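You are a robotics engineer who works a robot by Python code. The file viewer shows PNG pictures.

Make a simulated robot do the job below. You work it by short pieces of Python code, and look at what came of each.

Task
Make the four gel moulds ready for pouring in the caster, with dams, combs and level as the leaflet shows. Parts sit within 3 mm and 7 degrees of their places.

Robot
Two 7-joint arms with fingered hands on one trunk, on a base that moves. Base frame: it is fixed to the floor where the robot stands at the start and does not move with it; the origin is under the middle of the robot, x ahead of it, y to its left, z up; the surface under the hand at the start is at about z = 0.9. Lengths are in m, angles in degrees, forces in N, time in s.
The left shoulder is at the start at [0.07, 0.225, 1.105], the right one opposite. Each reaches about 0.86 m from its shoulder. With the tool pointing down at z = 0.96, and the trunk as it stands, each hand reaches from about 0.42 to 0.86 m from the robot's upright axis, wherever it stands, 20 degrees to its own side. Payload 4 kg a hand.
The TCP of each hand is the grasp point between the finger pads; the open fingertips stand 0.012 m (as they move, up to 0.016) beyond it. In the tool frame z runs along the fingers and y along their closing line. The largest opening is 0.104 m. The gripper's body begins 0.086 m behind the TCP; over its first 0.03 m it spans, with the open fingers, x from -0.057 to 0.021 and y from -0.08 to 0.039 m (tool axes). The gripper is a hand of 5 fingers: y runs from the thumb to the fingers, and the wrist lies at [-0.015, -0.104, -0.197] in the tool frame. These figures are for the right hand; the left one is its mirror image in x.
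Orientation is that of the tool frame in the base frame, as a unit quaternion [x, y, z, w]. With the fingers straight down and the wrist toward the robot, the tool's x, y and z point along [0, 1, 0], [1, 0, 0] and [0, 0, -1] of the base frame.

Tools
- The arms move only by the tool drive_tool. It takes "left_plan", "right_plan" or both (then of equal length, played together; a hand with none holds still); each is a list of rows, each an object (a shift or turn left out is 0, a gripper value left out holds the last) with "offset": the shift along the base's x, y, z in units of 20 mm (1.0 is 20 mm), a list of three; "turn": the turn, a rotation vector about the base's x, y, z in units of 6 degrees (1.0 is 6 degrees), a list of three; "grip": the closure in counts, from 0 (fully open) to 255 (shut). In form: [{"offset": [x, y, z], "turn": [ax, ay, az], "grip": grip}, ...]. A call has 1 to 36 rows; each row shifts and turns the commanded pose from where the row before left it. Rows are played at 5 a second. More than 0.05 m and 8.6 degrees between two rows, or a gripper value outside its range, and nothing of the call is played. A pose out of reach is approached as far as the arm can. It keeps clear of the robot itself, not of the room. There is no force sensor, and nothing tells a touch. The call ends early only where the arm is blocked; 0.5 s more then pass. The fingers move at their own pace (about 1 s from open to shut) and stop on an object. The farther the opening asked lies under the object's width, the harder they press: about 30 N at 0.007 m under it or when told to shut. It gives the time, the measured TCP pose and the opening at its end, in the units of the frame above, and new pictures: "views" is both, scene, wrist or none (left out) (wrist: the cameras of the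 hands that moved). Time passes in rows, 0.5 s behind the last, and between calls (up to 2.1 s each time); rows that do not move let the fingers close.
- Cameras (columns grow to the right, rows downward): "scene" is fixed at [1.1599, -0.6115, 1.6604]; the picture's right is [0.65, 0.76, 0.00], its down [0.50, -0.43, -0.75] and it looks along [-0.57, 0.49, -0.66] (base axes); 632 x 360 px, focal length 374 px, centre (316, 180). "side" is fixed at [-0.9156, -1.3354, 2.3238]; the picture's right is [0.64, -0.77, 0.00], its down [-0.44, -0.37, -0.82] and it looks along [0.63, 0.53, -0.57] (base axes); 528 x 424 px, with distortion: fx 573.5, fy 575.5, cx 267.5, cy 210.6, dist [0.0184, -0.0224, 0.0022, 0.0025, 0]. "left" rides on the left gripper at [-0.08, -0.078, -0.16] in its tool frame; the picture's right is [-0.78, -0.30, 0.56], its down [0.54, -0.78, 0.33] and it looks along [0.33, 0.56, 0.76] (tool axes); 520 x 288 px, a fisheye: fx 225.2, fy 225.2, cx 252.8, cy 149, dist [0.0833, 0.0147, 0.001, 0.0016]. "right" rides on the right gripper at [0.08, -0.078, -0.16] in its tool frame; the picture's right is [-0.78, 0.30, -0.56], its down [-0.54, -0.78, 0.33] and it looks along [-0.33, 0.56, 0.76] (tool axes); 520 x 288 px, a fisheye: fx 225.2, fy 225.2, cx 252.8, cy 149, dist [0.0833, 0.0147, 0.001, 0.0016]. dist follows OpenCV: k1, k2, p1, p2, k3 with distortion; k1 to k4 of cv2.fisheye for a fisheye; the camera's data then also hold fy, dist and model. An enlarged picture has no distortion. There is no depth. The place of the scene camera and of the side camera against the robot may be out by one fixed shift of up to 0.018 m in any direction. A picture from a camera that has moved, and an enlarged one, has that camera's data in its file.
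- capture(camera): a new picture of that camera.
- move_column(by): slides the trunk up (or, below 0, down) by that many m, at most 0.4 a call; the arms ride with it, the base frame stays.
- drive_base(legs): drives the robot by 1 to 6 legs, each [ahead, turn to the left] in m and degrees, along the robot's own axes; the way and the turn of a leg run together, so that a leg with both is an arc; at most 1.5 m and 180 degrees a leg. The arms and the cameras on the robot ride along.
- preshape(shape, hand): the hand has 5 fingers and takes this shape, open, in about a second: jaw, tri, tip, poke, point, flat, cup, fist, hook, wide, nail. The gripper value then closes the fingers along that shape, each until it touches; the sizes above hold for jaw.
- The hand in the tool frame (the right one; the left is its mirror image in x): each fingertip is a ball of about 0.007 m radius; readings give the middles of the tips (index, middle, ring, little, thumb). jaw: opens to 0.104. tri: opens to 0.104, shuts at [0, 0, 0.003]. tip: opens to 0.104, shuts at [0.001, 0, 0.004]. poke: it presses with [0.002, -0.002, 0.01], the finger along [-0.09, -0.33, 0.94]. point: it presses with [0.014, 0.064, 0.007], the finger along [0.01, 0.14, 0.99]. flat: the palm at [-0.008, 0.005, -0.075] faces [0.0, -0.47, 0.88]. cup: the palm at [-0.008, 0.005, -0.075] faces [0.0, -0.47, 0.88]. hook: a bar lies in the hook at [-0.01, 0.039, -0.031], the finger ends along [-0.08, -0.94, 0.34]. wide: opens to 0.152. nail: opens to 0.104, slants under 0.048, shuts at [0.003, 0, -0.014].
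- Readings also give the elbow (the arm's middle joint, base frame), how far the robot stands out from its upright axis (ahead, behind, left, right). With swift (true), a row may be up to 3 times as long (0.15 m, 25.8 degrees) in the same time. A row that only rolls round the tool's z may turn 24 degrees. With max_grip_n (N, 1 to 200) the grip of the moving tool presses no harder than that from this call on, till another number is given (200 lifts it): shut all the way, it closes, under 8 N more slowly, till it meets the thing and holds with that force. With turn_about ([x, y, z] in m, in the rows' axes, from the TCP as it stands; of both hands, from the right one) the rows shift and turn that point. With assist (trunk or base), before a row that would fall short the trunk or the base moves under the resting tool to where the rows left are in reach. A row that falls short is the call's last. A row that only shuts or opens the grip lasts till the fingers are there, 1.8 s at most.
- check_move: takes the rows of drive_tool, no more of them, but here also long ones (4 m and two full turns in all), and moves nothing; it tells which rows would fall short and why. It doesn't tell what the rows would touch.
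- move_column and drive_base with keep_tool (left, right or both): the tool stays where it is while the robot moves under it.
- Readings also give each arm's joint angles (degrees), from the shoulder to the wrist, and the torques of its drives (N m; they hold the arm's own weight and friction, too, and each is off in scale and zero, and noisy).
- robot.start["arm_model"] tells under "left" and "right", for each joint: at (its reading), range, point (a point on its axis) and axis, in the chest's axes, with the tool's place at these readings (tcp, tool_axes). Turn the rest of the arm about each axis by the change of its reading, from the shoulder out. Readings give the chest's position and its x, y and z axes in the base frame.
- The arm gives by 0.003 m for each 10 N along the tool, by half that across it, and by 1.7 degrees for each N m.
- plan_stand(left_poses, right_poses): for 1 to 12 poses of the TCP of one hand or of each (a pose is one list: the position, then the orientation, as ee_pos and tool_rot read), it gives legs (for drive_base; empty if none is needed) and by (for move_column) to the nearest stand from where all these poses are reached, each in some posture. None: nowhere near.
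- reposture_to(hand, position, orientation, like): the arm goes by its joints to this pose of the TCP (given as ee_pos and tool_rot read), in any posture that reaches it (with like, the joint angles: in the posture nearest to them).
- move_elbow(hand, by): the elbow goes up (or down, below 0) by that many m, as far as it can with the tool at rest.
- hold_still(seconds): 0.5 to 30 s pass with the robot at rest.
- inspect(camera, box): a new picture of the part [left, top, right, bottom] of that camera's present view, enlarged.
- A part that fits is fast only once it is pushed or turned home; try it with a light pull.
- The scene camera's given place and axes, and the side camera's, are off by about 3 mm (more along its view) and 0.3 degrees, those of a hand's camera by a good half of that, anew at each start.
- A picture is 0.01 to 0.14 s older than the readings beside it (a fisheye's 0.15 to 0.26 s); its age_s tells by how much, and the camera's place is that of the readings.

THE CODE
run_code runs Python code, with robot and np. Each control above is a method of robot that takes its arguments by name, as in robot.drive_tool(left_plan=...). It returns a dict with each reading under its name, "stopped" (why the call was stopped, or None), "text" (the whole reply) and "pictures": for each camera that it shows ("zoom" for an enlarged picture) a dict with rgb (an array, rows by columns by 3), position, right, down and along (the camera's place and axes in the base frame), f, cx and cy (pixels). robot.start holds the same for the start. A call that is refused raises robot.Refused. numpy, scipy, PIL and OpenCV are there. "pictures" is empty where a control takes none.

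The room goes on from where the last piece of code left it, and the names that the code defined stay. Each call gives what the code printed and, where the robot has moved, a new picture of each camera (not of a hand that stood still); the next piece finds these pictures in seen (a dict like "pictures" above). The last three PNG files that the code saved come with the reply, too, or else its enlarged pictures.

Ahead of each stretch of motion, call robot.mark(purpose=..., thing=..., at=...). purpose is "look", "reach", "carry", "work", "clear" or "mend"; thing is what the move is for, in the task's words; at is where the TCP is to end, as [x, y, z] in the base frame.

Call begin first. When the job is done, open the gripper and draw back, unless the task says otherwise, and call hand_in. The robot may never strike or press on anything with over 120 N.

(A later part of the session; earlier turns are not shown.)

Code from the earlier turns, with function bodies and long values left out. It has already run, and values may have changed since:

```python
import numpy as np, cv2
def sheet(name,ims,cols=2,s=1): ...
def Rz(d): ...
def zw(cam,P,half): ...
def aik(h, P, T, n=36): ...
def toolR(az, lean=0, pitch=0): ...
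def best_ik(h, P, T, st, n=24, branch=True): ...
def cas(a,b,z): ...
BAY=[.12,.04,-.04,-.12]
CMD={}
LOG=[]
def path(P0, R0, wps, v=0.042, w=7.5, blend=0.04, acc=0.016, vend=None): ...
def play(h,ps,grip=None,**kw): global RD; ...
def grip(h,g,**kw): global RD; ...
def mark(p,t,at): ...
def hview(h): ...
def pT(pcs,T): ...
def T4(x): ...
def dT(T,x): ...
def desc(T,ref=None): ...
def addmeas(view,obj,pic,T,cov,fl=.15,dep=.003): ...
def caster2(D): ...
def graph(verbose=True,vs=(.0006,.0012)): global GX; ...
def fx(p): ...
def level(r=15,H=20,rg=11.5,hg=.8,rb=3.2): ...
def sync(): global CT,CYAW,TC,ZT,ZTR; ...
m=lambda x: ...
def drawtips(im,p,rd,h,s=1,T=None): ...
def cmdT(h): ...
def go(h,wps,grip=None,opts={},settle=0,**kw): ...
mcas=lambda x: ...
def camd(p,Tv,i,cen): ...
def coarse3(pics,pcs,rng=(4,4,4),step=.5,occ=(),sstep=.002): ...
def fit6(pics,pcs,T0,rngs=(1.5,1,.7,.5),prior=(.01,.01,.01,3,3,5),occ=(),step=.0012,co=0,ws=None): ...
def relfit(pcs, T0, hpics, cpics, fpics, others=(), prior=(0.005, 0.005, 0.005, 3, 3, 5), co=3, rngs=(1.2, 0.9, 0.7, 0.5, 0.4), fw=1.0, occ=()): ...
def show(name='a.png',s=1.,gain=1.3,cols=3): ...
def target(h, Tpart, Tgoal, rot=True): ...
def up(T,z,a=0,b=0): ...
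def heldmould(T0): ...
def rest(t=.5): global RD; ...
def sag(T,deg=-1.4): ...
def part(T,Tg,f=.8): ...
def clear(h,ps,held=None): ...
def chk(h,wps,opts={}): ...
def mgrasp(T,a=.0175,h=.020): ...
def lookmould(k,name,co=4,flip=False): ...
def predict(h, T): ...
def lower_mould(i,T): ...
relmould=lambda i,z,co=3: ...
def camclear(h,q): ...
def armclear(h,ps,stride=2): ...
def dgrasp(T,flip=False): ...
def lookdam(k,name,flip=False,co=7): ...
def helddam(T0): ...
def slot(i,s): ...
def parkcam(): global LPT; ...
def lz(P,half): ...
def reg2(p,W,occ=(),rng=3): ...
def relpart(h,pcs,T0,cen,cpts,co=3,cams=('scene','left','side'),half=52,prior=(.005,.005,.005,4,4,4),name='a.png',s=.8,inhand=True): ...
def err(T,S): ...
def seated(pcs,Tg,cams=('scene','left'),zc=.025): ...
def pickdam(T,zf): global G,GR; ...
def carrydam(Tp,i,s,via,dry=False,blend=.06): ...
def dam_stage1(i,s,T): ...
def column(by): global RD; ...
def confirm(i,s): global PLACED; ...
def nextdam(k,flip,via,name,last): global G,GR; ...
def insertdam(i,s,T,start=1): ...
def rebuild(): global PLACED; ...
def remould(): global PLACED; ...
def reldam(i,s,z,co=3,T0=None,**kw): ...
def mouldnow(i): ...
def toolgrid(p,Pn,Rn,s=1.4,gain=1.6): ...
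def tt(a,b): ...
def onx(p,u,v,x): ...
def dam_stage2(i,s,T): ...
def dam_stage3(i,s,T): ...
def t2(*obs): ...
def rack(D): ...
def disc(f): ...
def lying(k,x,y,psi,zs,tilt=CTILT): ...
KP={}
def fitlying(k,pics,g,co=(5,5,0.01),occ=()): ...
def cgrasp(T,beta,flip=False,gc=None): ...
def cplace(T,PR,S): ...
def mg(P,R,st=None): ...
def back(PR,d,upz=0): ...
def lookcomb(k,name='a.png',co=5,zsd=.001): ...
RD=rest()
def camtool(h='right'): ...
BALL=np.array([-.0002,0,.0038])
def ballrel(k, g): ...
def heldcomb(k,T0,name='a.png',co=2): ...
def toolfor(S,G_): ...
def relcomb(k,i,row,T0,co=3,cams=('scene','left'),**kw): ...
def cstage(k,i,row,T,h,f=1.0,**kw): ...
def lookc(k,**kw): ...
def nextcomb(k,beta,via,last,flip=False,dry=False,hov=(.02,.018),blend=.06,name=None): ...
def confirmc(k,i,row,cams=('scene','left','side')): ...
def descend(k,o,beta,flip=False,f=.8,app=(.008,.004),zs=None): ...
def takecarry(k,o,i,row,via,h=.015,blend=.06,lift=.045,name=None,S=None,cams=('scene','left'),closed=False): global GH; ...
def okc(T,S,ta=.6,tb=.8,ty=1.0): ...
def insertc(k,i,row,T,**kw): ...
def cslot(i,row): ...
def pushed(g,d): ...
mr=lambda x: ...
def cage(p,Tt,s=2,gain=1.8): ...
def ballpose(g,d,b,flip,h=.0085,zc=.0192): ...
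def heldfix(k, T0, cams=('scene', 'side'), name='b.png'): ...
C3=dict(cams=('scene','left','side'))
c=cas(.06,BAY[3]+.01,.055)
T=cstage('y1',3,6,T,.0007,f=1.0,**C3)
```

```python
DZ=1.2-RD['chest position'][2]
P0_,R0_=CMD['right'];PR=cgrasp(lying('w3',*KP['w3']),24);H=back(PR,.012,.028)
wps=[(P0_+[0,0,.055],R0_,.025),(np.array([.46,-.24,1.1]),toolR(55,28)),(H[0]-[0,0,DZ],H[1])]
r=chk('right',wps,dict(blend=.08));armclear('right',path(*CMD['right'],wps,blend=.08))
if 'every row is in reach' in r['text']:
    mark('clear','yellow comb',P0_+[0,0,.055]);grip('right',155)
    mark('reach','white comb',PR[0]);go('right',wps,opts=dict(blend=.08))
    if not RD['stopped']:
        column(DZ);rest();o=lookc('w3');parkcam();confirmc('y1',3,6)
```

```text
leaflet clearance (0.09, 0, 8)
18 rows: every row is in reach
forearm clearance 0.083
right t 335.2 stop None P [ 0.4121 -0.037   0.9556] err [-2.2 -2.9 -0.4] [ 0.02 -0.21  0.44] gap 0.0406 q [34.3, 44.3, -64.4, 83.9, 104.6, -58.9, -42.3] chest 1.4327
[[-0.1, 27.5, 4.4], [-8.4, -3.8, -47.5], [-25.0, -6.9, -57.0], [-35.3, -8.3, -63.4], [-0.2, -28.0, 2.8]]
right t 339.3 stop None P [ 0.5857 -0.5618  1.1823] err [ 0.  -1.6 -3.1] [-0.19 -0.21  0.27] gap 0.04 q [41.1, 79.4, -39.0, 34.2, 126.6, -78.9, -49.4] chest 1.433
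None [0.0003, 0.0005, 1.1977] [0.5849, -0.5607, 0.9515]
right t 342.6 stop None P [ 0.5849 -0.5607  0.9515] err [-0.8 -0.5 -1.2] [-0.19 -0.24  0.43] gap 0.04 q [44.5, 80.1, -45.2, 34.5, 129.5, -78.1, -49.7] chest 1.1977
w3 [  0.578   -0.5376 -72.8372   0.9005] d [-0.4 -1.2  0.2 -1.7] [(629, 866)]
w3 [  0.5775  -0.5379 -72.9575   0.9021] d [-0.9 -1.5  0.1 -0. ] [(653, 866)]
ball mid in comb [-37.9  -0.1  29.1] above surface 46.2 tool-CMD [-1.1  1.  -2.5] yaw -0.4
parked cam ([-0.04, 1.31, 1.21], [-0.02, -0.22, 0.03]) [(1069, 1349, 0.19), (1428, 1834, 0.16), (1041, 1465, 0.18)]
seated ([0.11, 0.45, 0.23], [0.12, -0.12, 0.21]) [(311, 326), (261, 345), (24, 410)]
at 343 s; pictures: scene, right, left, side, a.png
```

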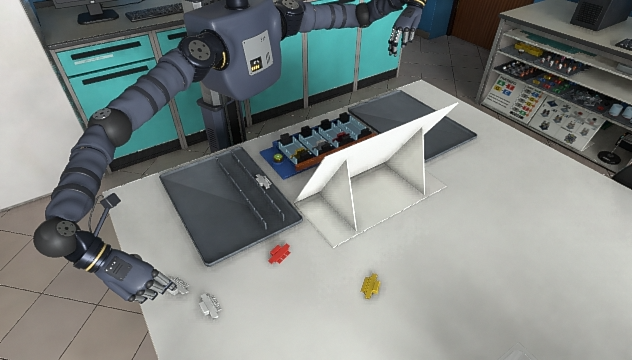

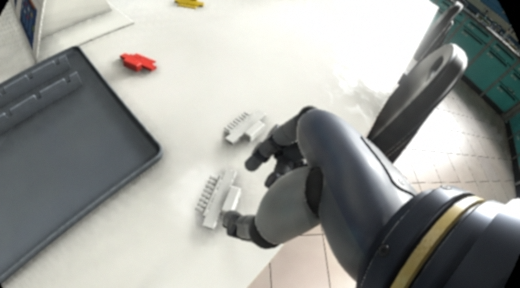

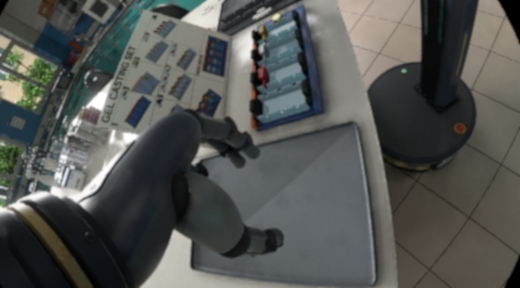

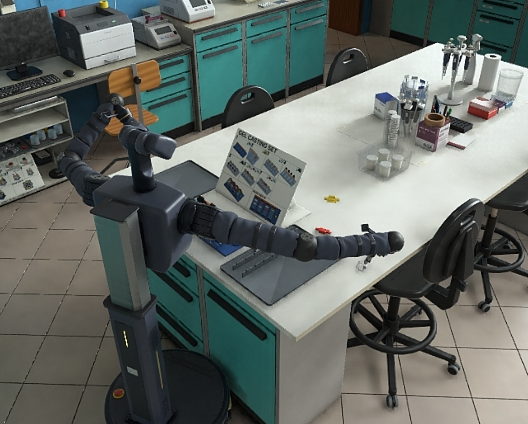

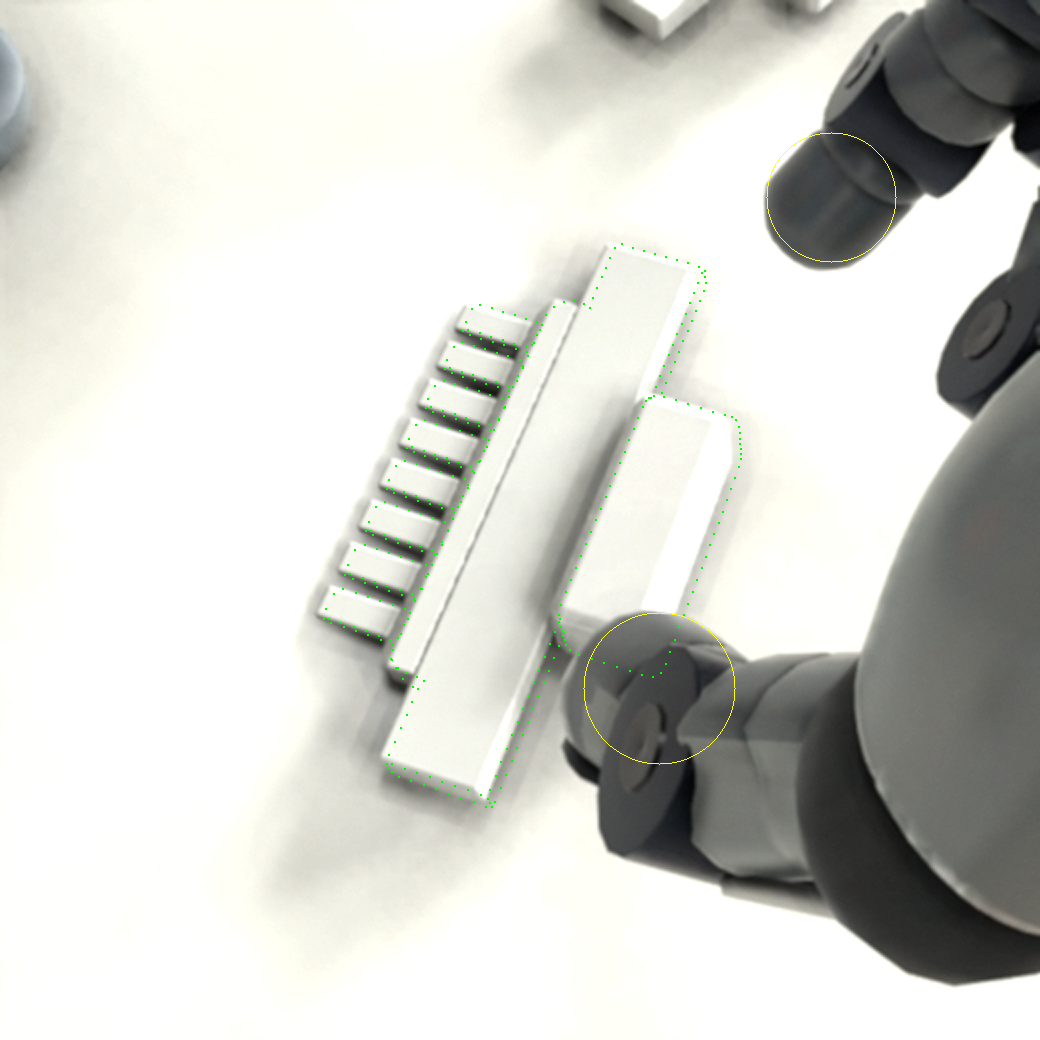

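```python
for h in CMD: CMD[h]=(CMD[h][0]-[0,0,.002],CMD[h][1])
o=descend('w3',o,24,app=(.006,.006),zs=.9012)
```

```text
[ 0.5848 -0.5575  0.913 ] 0.9012
right t 344.3 stop None P [ 0.5845 -0.5596  0.9136] err [-0.3 -2.1  0.6] [-0.19 -0.24  0.25] gap 0.04 q [40.1, 77.4, -44.5, 31.7, 132.0, -76.0, -53.6] chest 1.1976
w3 [  0.5784  -0.5369 -72.9635   0.9018] d [ 0.5  0.7 -0.1  0.6] [(727, 868)]
w3 [  0.5787  -0.5368 -72.9682   0.9012] d [ 0.7  0.7 -0.1  0. ] [(740, 868)]
ball mid in comb [-1.  -0.8 20.7] above surface 8.3 tool-CMD [-0.8 -0.2  0.7] yaw -0.4
at 344 s; pictures: scene, right, side, a.png
```

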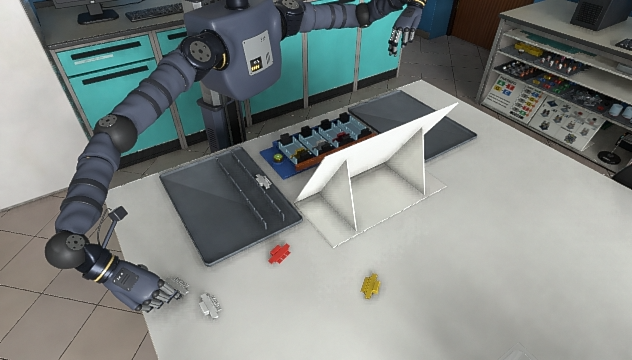

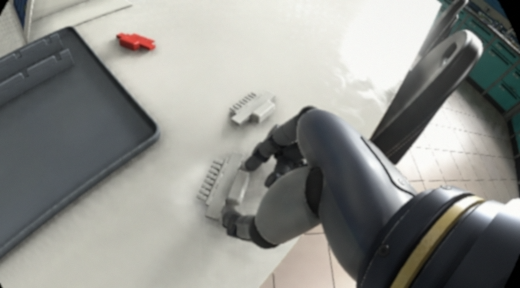

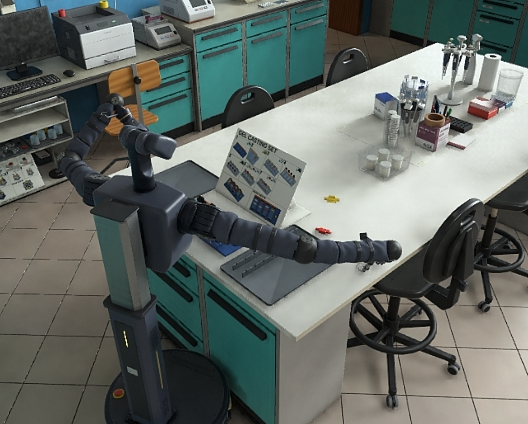

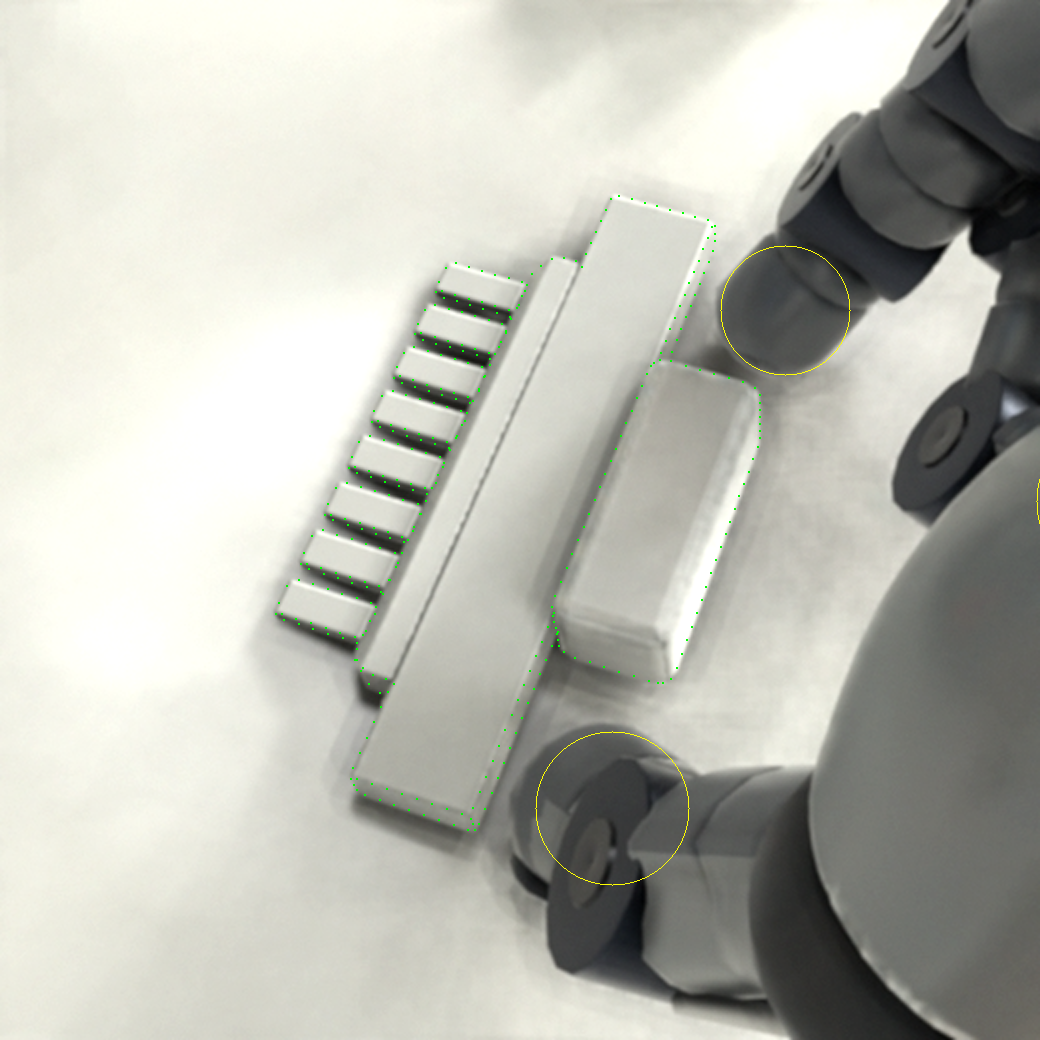

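```python
def ikpath(wps,blend=.06,start=None,st=None):
    ps=path(*(start or CMD['right']),wps,blend=blend);out=[]
    for P,R in ps[::2]+ps[-1:]:
        m,q=mg(P,R,st);out.append((m,q[3] if q else None))
    print(out)
G0=np.linalg.inv(camtool())@lying('w3',*o[0]);S=cslot(0,6);P0_,R0_=CMD['right']
via=[(np.array([.53,-.36,1.02]),toolR(35,15)),(np.array([.48,-.12,1.03]),toolR(62,0)),(np.array([.465,.07,1.035]),toolR(78,-25))]
wps=[(P0_+[0,0,.045],R0_,.025)]+via+[toolfor(up(S,.06),G0),toolfor(up(S,.0),G0)+(.018,)]
r=chk('right',wps,dict(blend=.06));armclear('right',path(*CMD['right'],wps,blend=.06));ikpath(wps)
P,R=toolfor(S,G0);Rb=Rz(15);c=np.array([0,0,1.198]);r=aik('right',Rb.T@(P-c),Rb.T@R,24)
for a in r:
    if a[0]>5 and a[1][5]<0: print(round(a[0]),np.round(a[1]).astype(int).tolist(),np.round(Rb@a[2]+c,2),np.round(Rb@a[3]+c,2))
```

```text
leaflet clearance (0.057, 10, 2)
26 rows: every row is in reach
forearm clearance 0.125
[(33, 35), (36, 51), (37, 76), (44, 94), (36, 108), (25, 119), (18, 126), (13, 131), (12, 132), (14, 130), (18, 126), (24, 120), (26, 118), (26, 117)]
11 [10, -12, -49, 117, -28, -75, -45] [ 0.17 -0.1   0.89] [0.27 0.12 1.08]
13 [112, -10, -129, 117, 28, -75, 69] [ 0.4  -0.05  1.31] [0.27 0.12 1.08]
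20 [102, -3, -122, 117, 23, -81, 57] [ 0.43 -0.08  1.26] [0.27 0.12 1.08]
26 [91, 3, -114, 117, 18, -85, 45] [ 0.44 -0.11  1.2 ] [0.27 0.12 1.08]
27 [80, 7, -104, 117, 11, -88, 32] [ 0.44 -0.13  1.13] [0.27 0.12 1.08]
25 [67, 9, -94, 117, 4, -90, 19] [ 0.43 -0.15  1.07] [0.27 0.12 1.08]
25 [55, 9, -84, 117, -3, -90, 6] [ 0.39 -0.16  1.01] [0.27 0.12 1.08]
26 [42, 6, -74, 117, -11, -89, -7] [ 0.35 -0.16  0.96] [0.27 0.12 1.08]
25 [31, 2, -65, 117, -17, -85, -20] [ 0.29 -0.15  0.92] [0.27 0.12 1.08]
19 [20, -4, -56, 117, -23, -81, -33] [ 0.23 -0.13  0.89] [0.27 0.12 1.08]
at 344 s; pictures: scene, side
```

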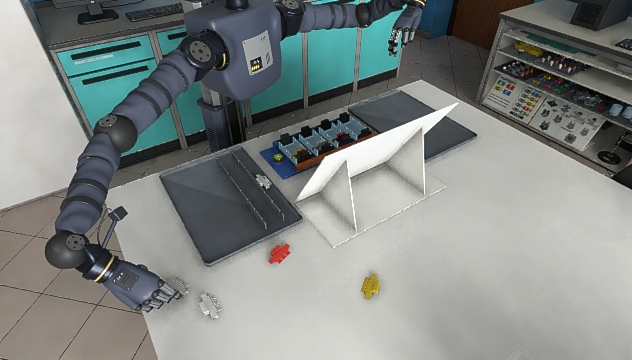

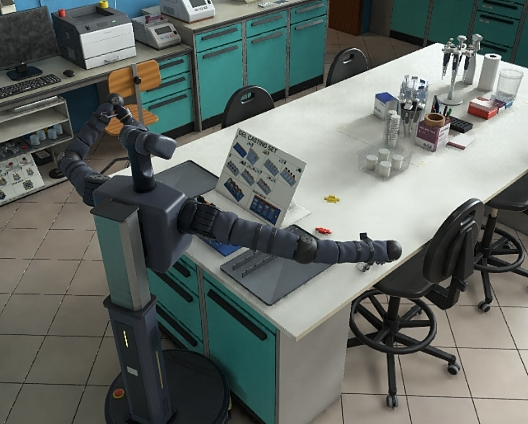

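```python
r=chk('right',wps,dict(blend=.06));print(r.keys());print(r['text'][:900])
for h,c,d in LOG[-75::2]:
    if h=='right': print(np.round(c[0],2),round(d['chest position'][2],2),np.round(d['right_elbow'],2),np.round(d['right_joint angles']).astype(int).tolist())
```

```text
leaflet clearance (0.057, 10, 2)
26 rows: every row is in reach
dict_keys(['stopped', 'text', 'every row is in reach', 'right fingertips at the last pose, as now bent (base frame)', 'pictures'])
every row is in reach
right fingertips at the last pose, as now bent (base frame): [[0.442, 0.228, 0.953], [0.402, 0.201, 0.989], [0.403, 0.198, 1.008], [0.404, 0.196, 1.02], [0.434, 0.173, 0.954]]
[0.45 0.04 0.95] 1.43 [ 0.4  -0.24  1.25] [56, 24, -106, 103, 17, -90, 125]
[ 0.39 -0.5   0.94] 1.43 [ 0.22 -0.51  1.4 ] [-5, 87, -61, 68, 1, 47, 44]
[ 0.44 -0.04  0.98] 1.43 [ 0.4  -0.32  1.3 ] [61, 38, -110, 118, 17, -88, 122]
[ 0.44 -0.04  0.96] 1.43 [ 0.4  -0.31  1.28] [59, 36, -112, 115, 13, -89, 124]
[ 0.44 -0.04  0.95] 1.43 [ 0.4  -0.31  1.28] [58, 35, -112, 112, 12, -87, 124]
[ 0.34 -0.45  0.94] 1.43 [ 0.23 -0.51  1.4 ] [47, 87, -115, 116, 18, -68, 159]
[0.34 0.21 0.98] 1.43 [ 0.34 -0.08  1.21] [48, -7, -98, 87, 14, -103, 115]
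[0.35 0.21 0.96] 1.43 [ 0.32 -0.08  1.19] [41, -8, -93, 81, 7, -104, 111]
[0.35 0.21 0.95] 1.43 [ 0.31 -0.08  1.18] [40, -8, -93, 79, 6, -102, 112]
[ 0.34 -0.37  0.94] 1.43 [ 0.22 -0.52  1.43] [4, 93, -74, 101, 10, 22, 33]
[0.34 0.13 0.98] 1.43 [ 0.36 -0.15  1.21] [47, 6, -101, 104, 13, -107, 118]
[0.34 0.13 0.96] 1.43 [ 0.36 -0.15  1.2 ] [46, 6, -102, 101, 10, -105, 118]
[0.34 0.13 0.95] 1.43 [ 0.35 -0.15  1.2 ] [45, 5, -102, 98, 13, -104, 118]
[ 0.21 -0.49  0.97] 1.43 [-0.01 -0.5   1.4 ] [96, 132, -143, 90, -44, 49, 60]
[ 0.22 -0.49  0.94] 1.43 [-0.01 -0.49  1.37] [104, 134, -147, 87, -50, 51, 62]
[0.32 0.05 0.97] 1.43 [ 0.35 -0.23  1.19] [41, 18, -103, 116, 2, -109, 118]
[0.32 0.06 0.95] 1.43 [ 0.35 -0.23  1.19] [40, 18, -104, 112, 1, -106, 120]
[0.32 0.05 0.96] 1.43 [ 0.34 -0.23  1.18] [40, 18, -102, 112, 4, -107, 119]
[0.33 0.05 0.96] 1.43 [ 0.34 -0.22  1.18] [40, 18, -101, 112, 5, -108, 119]
[0.32 0.05 0.96] 1.43 [ 0.34 -0.22  1.18] [39, 17, -99, 112, 5, -110, 120]
[0.32 0.05 0.93] 1.43 [ 0.34 -0.23  1.18] [38, 18, -103, 109, 2, -104, 121]
[ 0.3  -0.17  0.97] 1.43 [ 0.28 -0.49  1.39] [74, 77, -138, 126, 38, -9, 0]
[ 0.3  -0.17  0.94] 1.43 [ 0.29 -0.48  1.37] [64, 74, -130, 121, 33, -8, 4]
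[ 0.32 -0.02  0.97] 1.43 [ 0.29 -0.33  1.17] [24, 34, -90, 127, -11, -105, 108]
[ 0.32 -0.02  0.95] 1.43 [ 0.28 -0.33  1.17] [23, 34, -90, 123, -13, -103, 109]
[ 0.32 -0.02  0.95] 1.43 [ 0.28 -0.33  1.17] [23, 34, -90, 123, -13, -102, 109]
[ 0.47 -0.41  0.95] 1.43 [ 0.18 -0.51  1.34] [-25, 74, -31, 109, -11, -61, 172]
[ 0.48 -0.41  0.92] 1.43 [ 0.15 -0.5   1.28] [-26, 62, -24, 101, -15, -57, 162]
[0.43 0.12 0.97] 1.43 [ 0.29 -0.27  1.16] [26, 24, -82, 104, -25, -58, 15]
[0.43 0.12 0.95] 1.43 [ 0.28 -0.27  1.15] [25, 24, -82, 102, -27, -56, 17]
[ 0.53 -0.33  0.92] 1.43 [ 0.12 -0.41  1.18] [-18, 39, -12, 99, -19, -58, 135]
[0.41 0.05 0.97] 1.43 [ 0.27 -0.35  1.18] [22, 37, -80, 115, -24, -56, 14]
[0.42 0.05 0.95] 1.43 [ 0.27 -0.35  1.17] [22, 36, -80, 112, -25, -53, 14]
[ 0.29 -0.27  0.95] 1.43 [ 0.19 -0.52  1.37] [-25, 82, -58, 130, -36, -58, 123]
[ 0.29 -0.31  0.92] 1.43 [ 0.16 -0.45  1.21] [-10, 51, -66, 115, -32, -105, 73]
[ 0.41 -0.03  0.97] 1.43 [ 0.32 -0.37  1.24] [35, 46, -65, 86, 104, -59, -40]
[ 0.41 -0.03  0.96] 1.43 [ 0.32 -0.37  1.23] [34, 44, -64, 84, 105, -59, -42]
[ 0.58 -0.56  0.91] 1.2 [ 0.27 -0.49  1.14] [40, 77, -44, 32, 132, -76, -54]
at 344 s; pictures: scene, side
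```

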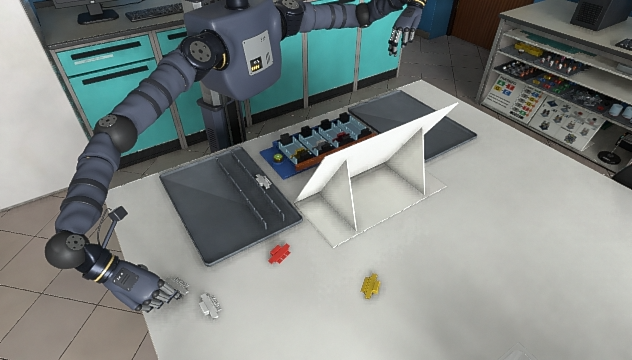

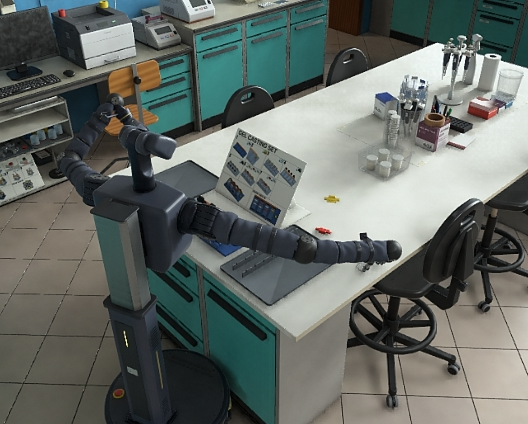

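```python
def nudgeclose(k,o,gc=None,tol=.0007):
    T=lying(k,*o[0]);Tt=camtool();b=(np.linalg.inv(T)@Tt@np.r_[BALL,1])[:3];d=np.array([-.0015,0,.0193])-b;d[1]=0
    d[np.abs(d)<tol]=0
    if d.any(): P,R=CMD['right'];print('nudge',d*1e3);play('right',[(P+T[:3,:3]@d,R)]*2)
    grip('right',255,max_grip_n=12);rest();return heldcomb(k,T,name='b.png')
GH=nudgeclose('w3',o)
```

```text
nudge [ 0.     0.    -1.426]
right t 344.9 stop None P [ 0.5833 -0.559   0.9133] err [-1.1 -2.9  0.6] [-0.19 -0.24  0.25] gap 0.04 q [39.0, 77.9, -44.4, 32.9, 132.8, -75.3, -53.4] chest 1.1976
right t 345.8 stop None P [ 0.5835 -0.5589  0.9137] err [-0.9 -2.8  1. ] [-0.19 -0.24  0.25] gap 0.0254 q [39.1, 78.0, -44.3, 32.9, 132.9, -75.3, -53.4] chest 1.1976
[[0.0, 18.2, 4.7], [-9.0, -3.4, -47.9], [-25.5, -7.3, -55.4], [-35.8, -8.2, -62.1], [-0.2, -23.6, 2.5]]
held ([-0.79, 0.88, -1.31], [1.6, 0.29, -0.67]) [(587, 867)] sd [0.24 0.13 0.65 0.71 0.65 0.16] ball in comb [ 0.2 -2.4 19.3]
at 346 s; pictures: scene, right, side, b.png
```

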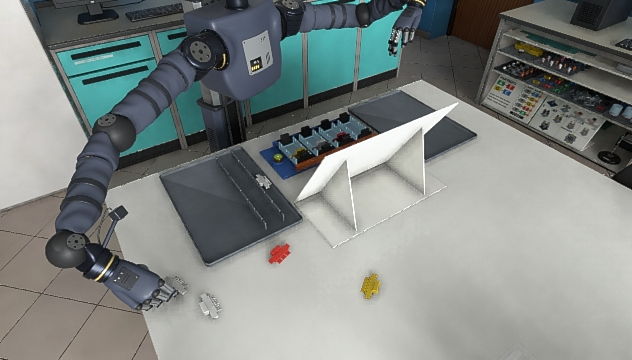

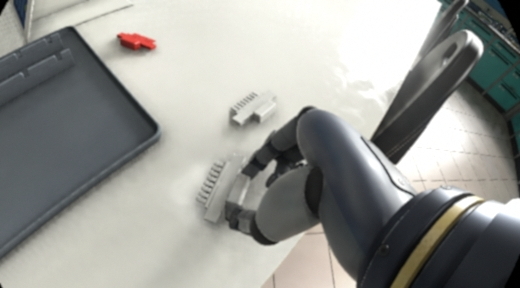

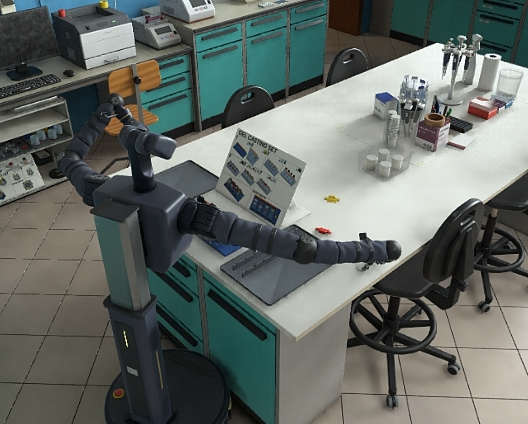

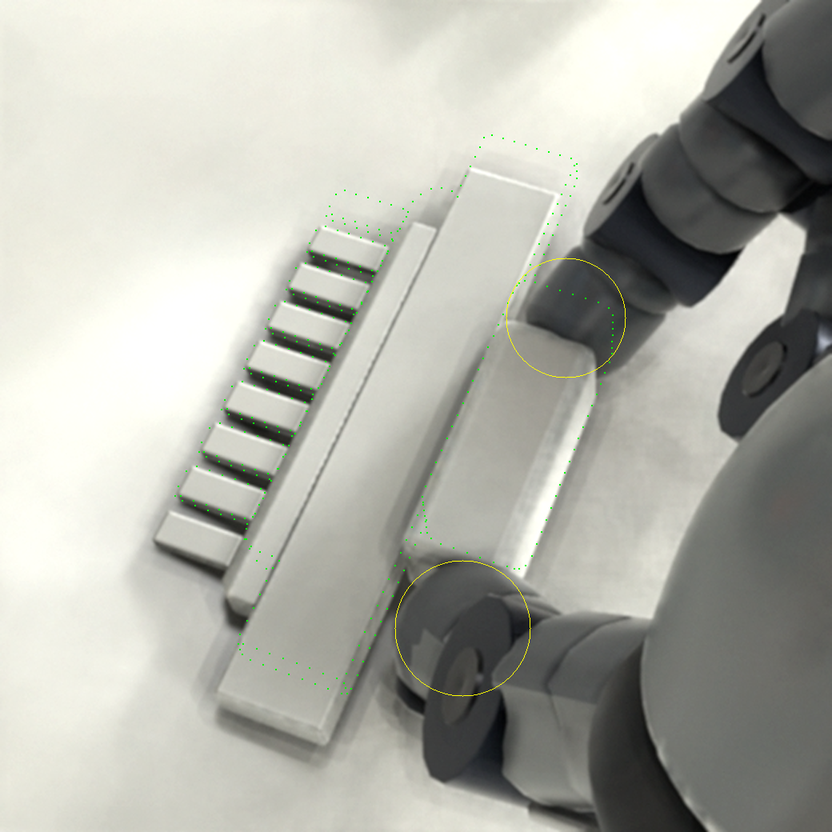

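```python
_hc=heldcomb
def heldcomb(k,T0,name='a.png',co=1.5):
    hview('right');f=np.array(RD['right_fingertips']);m_=(np.linalg.inv(T0)@camtool()@np.r_[(f[0]+f[4])/2,1])[:3]
    return _hc(k,up(T0,0,0,m_[1]),name,co)
GH=heldcomb('w3',lying('w3',*o[0]),name='b.png')
```

```text
held ([-0.68, 0.22, -1.53], [1.49, 0.19, -0.72]) [(735, 866)] sd [0.18 0.09 0.51 0.52 0.54 0.12] ball in comb [ 0.1  2.9 19.4]
at 346 s; pictures: b.png
```

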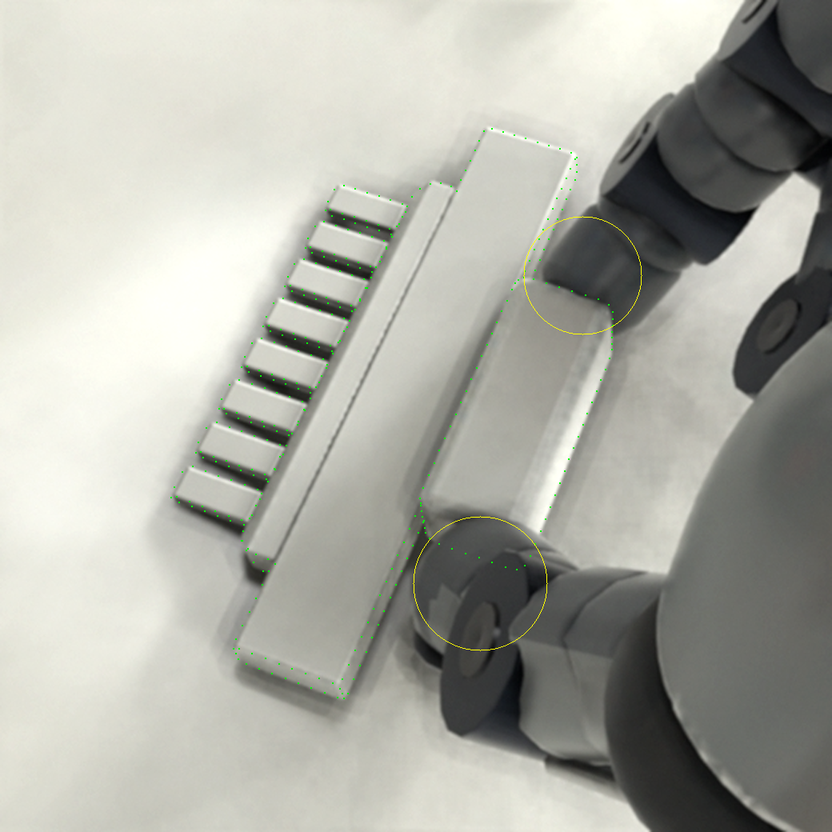

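```python
def carry_hi(k,i,row,via,h=.02,blend=.07,cams=('scene','left')):
    S=cslot(i,row)
    wps=via+[toolfor(up(S,.06),GH),toolfor(up(S,h),GH)+(.018,)]
    r=chk('right',wps,dict(blend=blend));armclear('right',path(*CMD['right'],wps,blend=blend))
    if 'every row is in reach' not in r['text']: return
    go('right',wps,opts=dict(blend=blend),settle=3);print(RD['right_elbow'])
    return relcomb(k,i,row,up(S,h),cams=cams,co=3)
mark('carry','white comb',toolfor(cslot(0,6),GH)[0])
column(.22);parkcam()
via=[(np.array([.50,-.3,1.08]),toolR(40,8)),(np.array([.45,-.08,1.05]),toolR(68,-25)),(np.array([.445,.1,1.04]),toolR(80,-48))]
T=carry_hi('w3',0,6,via)
```

```text
None [0.0004, 0.0006, 1.4189] [0.5838, -0.5584, 1.1319]
right t 349.7 stop None P [ 0.5838 -0.5584  1.1319] err [-0.6 -2.3 -0.8] [-0.19 -0.24  0.25] gap 0.0252 q [39.5, 77.7, -44.7, 32.5, 132.7, -75.3, -53.5] chest 1.4189
parked cam ([1.26, 2.26, 0.54], [0.05, -0.2, -0.02]) [(1413, 2075, 0.17), (2309, 3200, 0.16), (1460, 2130, 0.2)]
leaflet clearance (0.099, 9, 2)
23 rows: every row is in reach
forearm clearance 0.233
right t 355.1 stop None P [0.4355 0.2046 0.9737] err [-1.3 -0.5  0.2] [-0.11 -0.13 -0.1 ] gap 0.0257 q [15.0, 4.7, -66.2, 91.5, -35.8, -54.4, -6.7] chest 1.4195
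[0.2173, -0.1824, 1.1022]
cam off [-0.32, 0.42, -0.41] part inliers [(782, 868), (580, 711), (194, 611)] static 1951 sd [0.06 0.05 0.05 0.11 0.22 0.14]
ERR [ 0.31  1.13 19.7 ] [ 0.55 -0.11 -0.28]
at 355 s; pictures: scene, right, left, side, a.png
```

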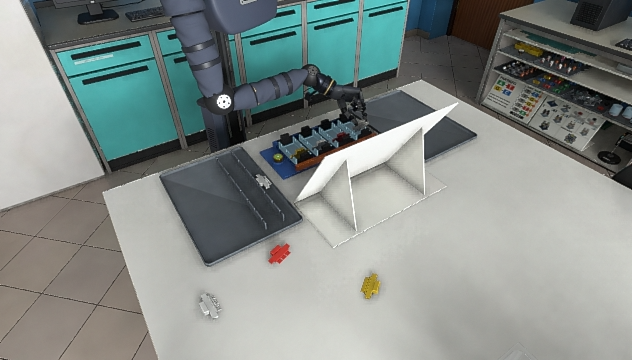

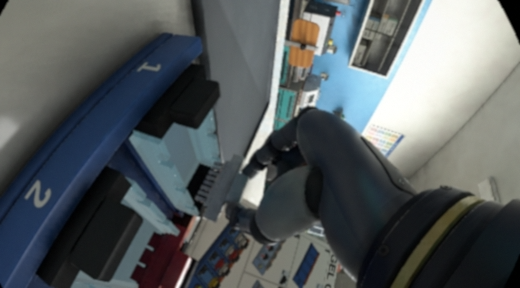

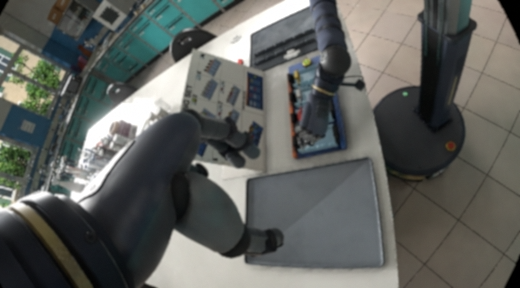

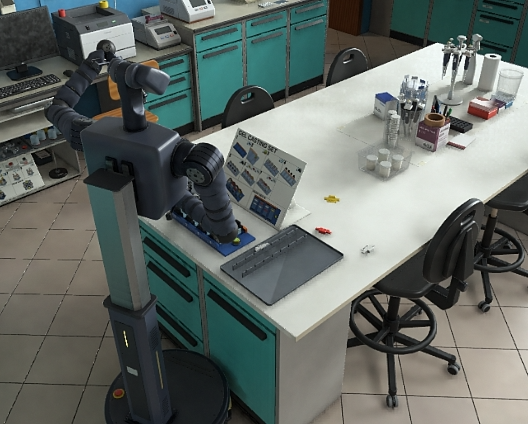

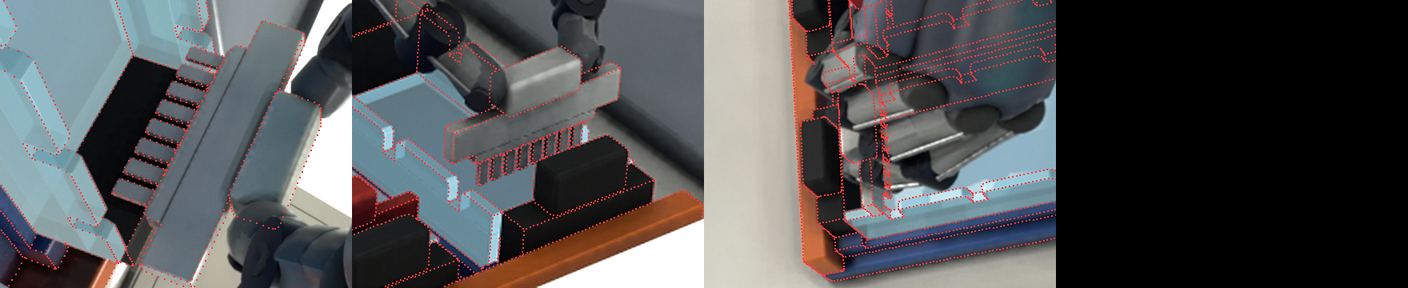

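```python
T=insertc('w3',0,6,T)
```

```text
right t 356.2 stop None P [0.4365 0.2034 0.9625] err [ 0.1 -0.9 -1.4] [-0.04 -0.12  0.27] gap 0.0257 q [15.0, 5.0, -66.3, 90.3, -35.6, -53.1, -6.4] chest 1.4195
cam off [-0.83, 1.29, -0.01] part inliers [(740, 829), (404, 519), (192, 610)] static 1877 sd [0.06 0.05 0.05 0.11 0.23 0.14]
ERR [ 1.09 -0.29 10.64] [-0.16 -0.1   0.46]
not centred
at 356 s; pictures: scene, right, side, a.png
```

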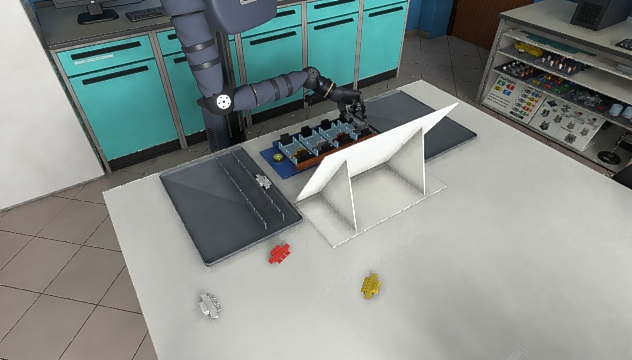

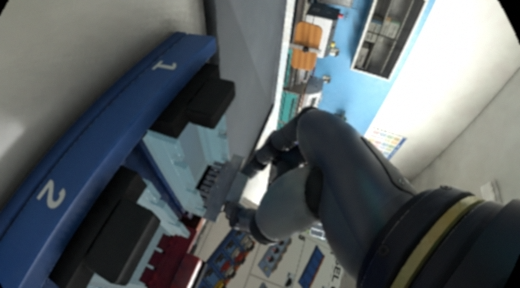

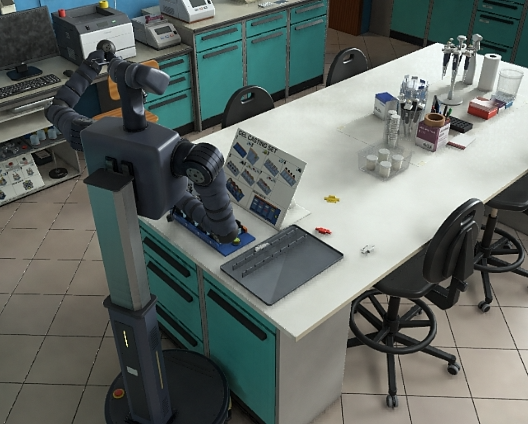

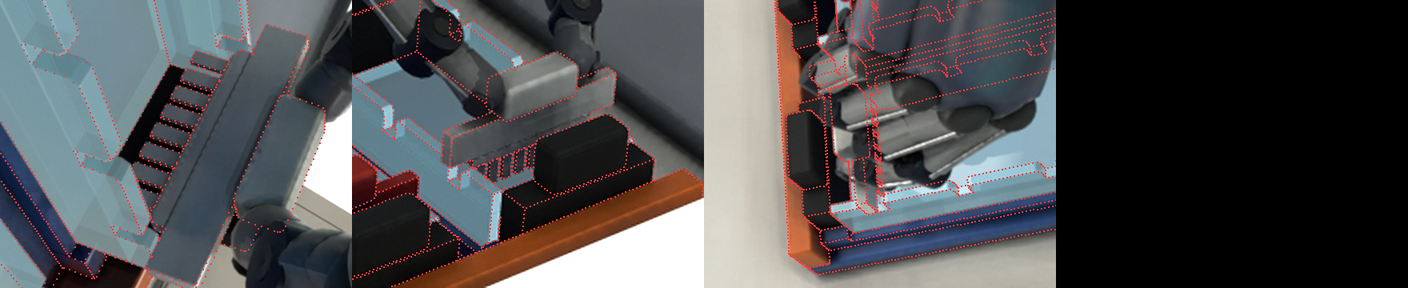

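```python
def cfinal(k,i,row,T,f=.9,h=.0008,**kw):
    S=cslot(i,row);G_=part(T,S,f);z=err(T,S)[0][2]/1000
    wps=[target('right',T,up(G_,min(z-.001,.0092)))+(.004,),target('right',T,up(G_,h))+(.004,)]
    go('right',wps,opts=dict(blend=.001),settle=3)
    return relcomb(k,i,row,up(G_,h),co=2,**kw)
T=cfinal('w3',0,6,T)
```

```text
right t 357.7 stop None P [0.4355 0.2042 0.9547] err [-0.  -0.5  0.6] [-0.17  0.06  0.17] gap 0.0257 q [14.5, 4.4, -66.2, 88.3, -37.2, -52.2, -4.9] chest 1.4195
cam off [-2.52, 0.99, 0.09] part inliers [(591, 669), (288, 367), (193, 567)] static 1845 sd [0.07 0.06 0.06 0.12 0.26 0.16]
ERR [ 0.37 -0.25  0.93] [-0.1  -0.05 -0.03]
at 358 s; pictures: scene, right, side, a.png
```

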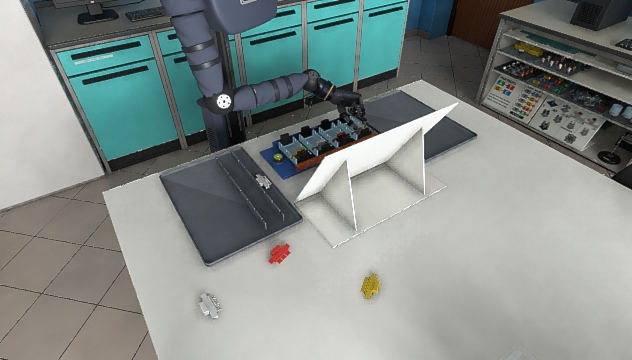

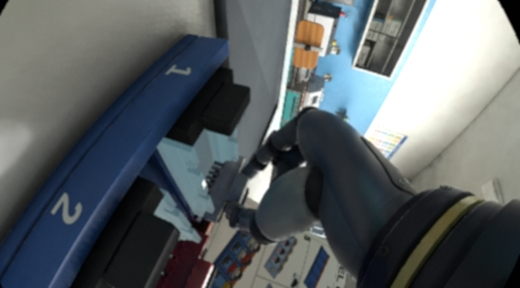

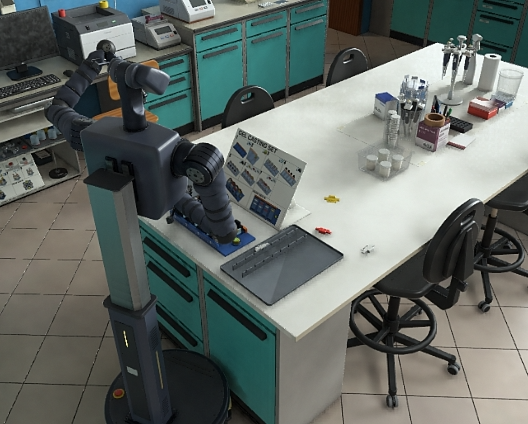

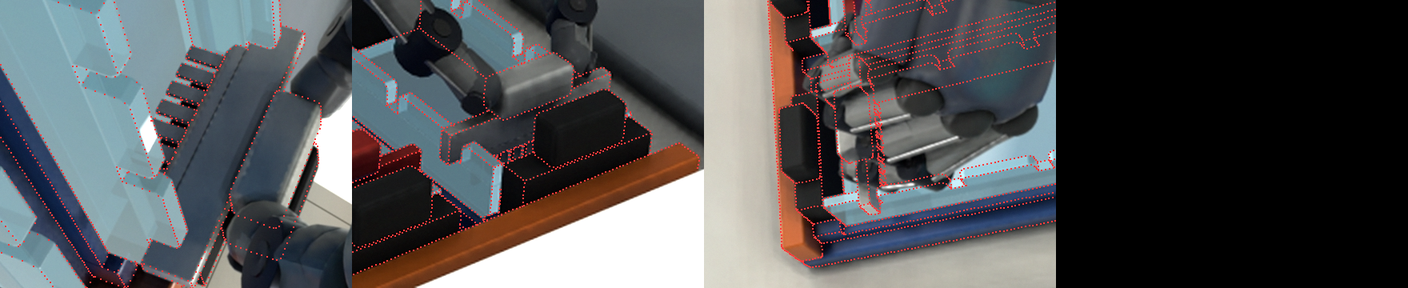

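```python
DZ=-.22
P0_,R0_=CMD['right'];PR=cgrasp(lying('w4',*KP['w4']),31);H=back(PR,.012,.028)
wps=[(P0_+[0,0,.055],R0_,.025),(np.array([.445,.03,1.06]),toolR(75,-40)),(np.array([.50,-.26,1.1]),toolR(38,-2)),(H[0]-[0,0,DZ],H[1])]
r=chk('right',wps,dict(blend=.08));armclear('right',path(*CMD['right'],wps,blend=.08))
if 'every row is in reach' in r['text']:
    mark('clear','white comb',P0_+[0,0,.055]);grip('right',155)
    mark('reach','white comb',PR[0]);go('right',wps,opts=dict(blend=.08))
    if not RD['stopped']:
        confirmc('w3',0,6,('scene','left'))
        column(DZ);rest();o=lookc('w4')
```

```text
leaflet clearance (0.102, 12, 2)
23 rows: every row is in reach
forearm clearance 0.235
right t 359.2 stop None P [0.4356 0.2042 0.9549] err [ 0.1 -0.5  0.8] [-0.17  0.06  0.17] gap 0.0416 q [14.5, 4.4, -66.2, 88.3, -37.2, -52.2, -4.9] chest 1.4195
[[0.3, 27.2, 4.1], [-8.3, -3.4, -48.2], [-25.4, -6.7, -58.0], [-38.1, -7.8, -63.1], [0.3, -27.6, 3.5]]
right t 364.4 stop None P [ 0.6719 -0.5319  1.1712] err [-1.4 -2.9 -0.6] [-0.16 -0.18  0.46] gap 0.0415 q [39.6, 67.3, -10.6, 35.4, 97.1, -70.7, -22.3] chest 1.419
seated ([-0.45, 0.28, 0.26], [-0.21, -0.0, -0.13]) [(331, 372), (368, 560)]
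None [-0.0005, -0.0003, 1.2005] [0.6722, -0.5313, 0.9524]
right t 367.8 stop None P [ 0.6722 -0.5313  0.9524] err [-1.1 -2.3  0.6] [-0.17 -0.34  0.42] gap 0.0415 q [39.4, 67.3, -10.6, 35.5, 97.1, -70.4, -22.3] chest 1.2005
w4 [  0.6748  -0.5018 -94.4881   0.9006] d [-0.6  0.7  0.1 -1.6] [(626, 858)]
w4 [  0.6743  -0.502  -94.3861   0.9021] d [-1.2  0.5  0.2 -0. ] [(637, 858)]
ball mid in comb [-39.1  -0.7  33.3] above surface 48.1 tool-CMD [-1.3  0.4  0.2] yaw -0.3
at 368 s; pictures: scene, right, left, side, a.png
```

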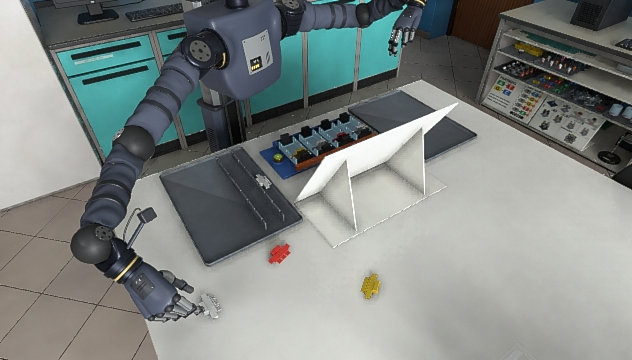

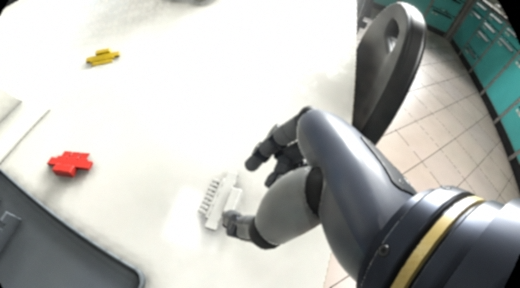

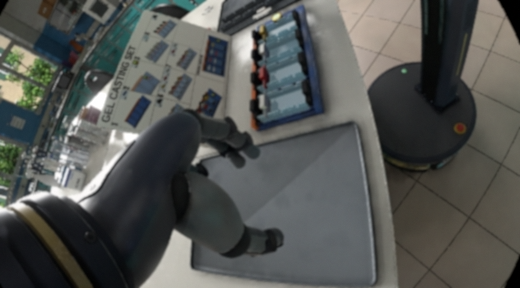

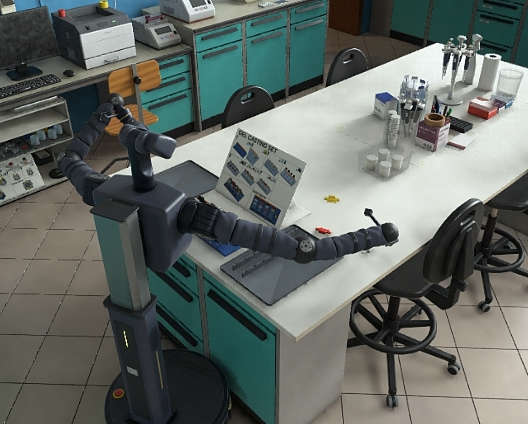

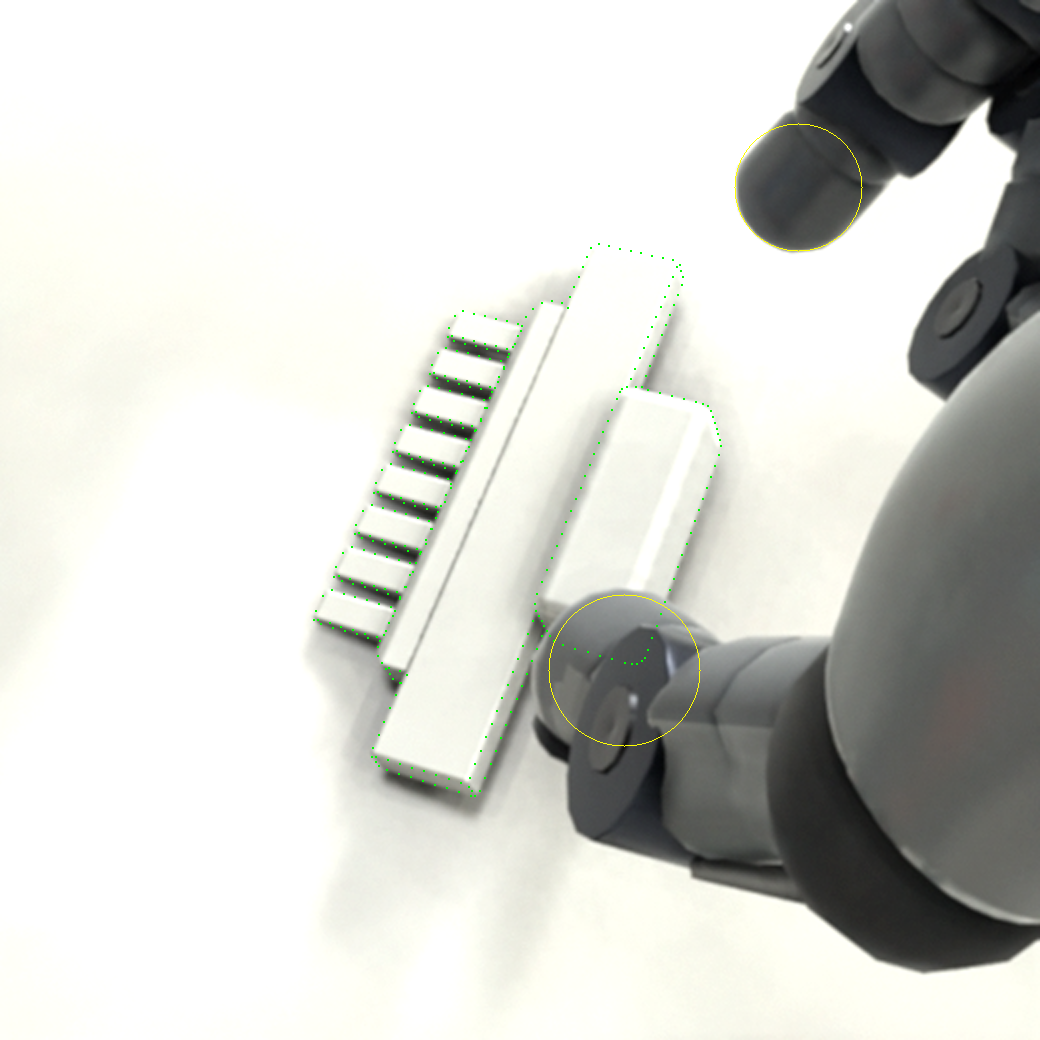

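```python
GC=np.array([-.001,0,.0187])
o=descend('w4',o,31,app=(.006,.006),zs=.9010)
```

```text
[ 0.6742 -0.522   0.9122] 0.901
right t 369.5 stop None P [ 0.6733 -0.5229  0.9123] err [-0.9 -0.9  0.1] [-0.24 -0.26  0.29] gap 0.0415 q [36.4, 64.3, -9.3, 33.6, 97.7, -67.4, -25.5] chest 1.2005
w4 [  0.6751  -0.5031 -94.9732   0.9019] d [ 0.3 -1.3 -0.5  0.9] [(710, 856)]
w4 [  0.6755  -0.503  -94.9398   0.901 ] d [ 0.7 -1.2 -0.5  0. ] [(703, 856)]
ball mid in comb [-1.3  0.4 18.4] above surface 8.2 tool-CMD [-0.5 -0.7  1.3] yaw -0.7
at 370 s; pictures: scene, right, side, a.png
```

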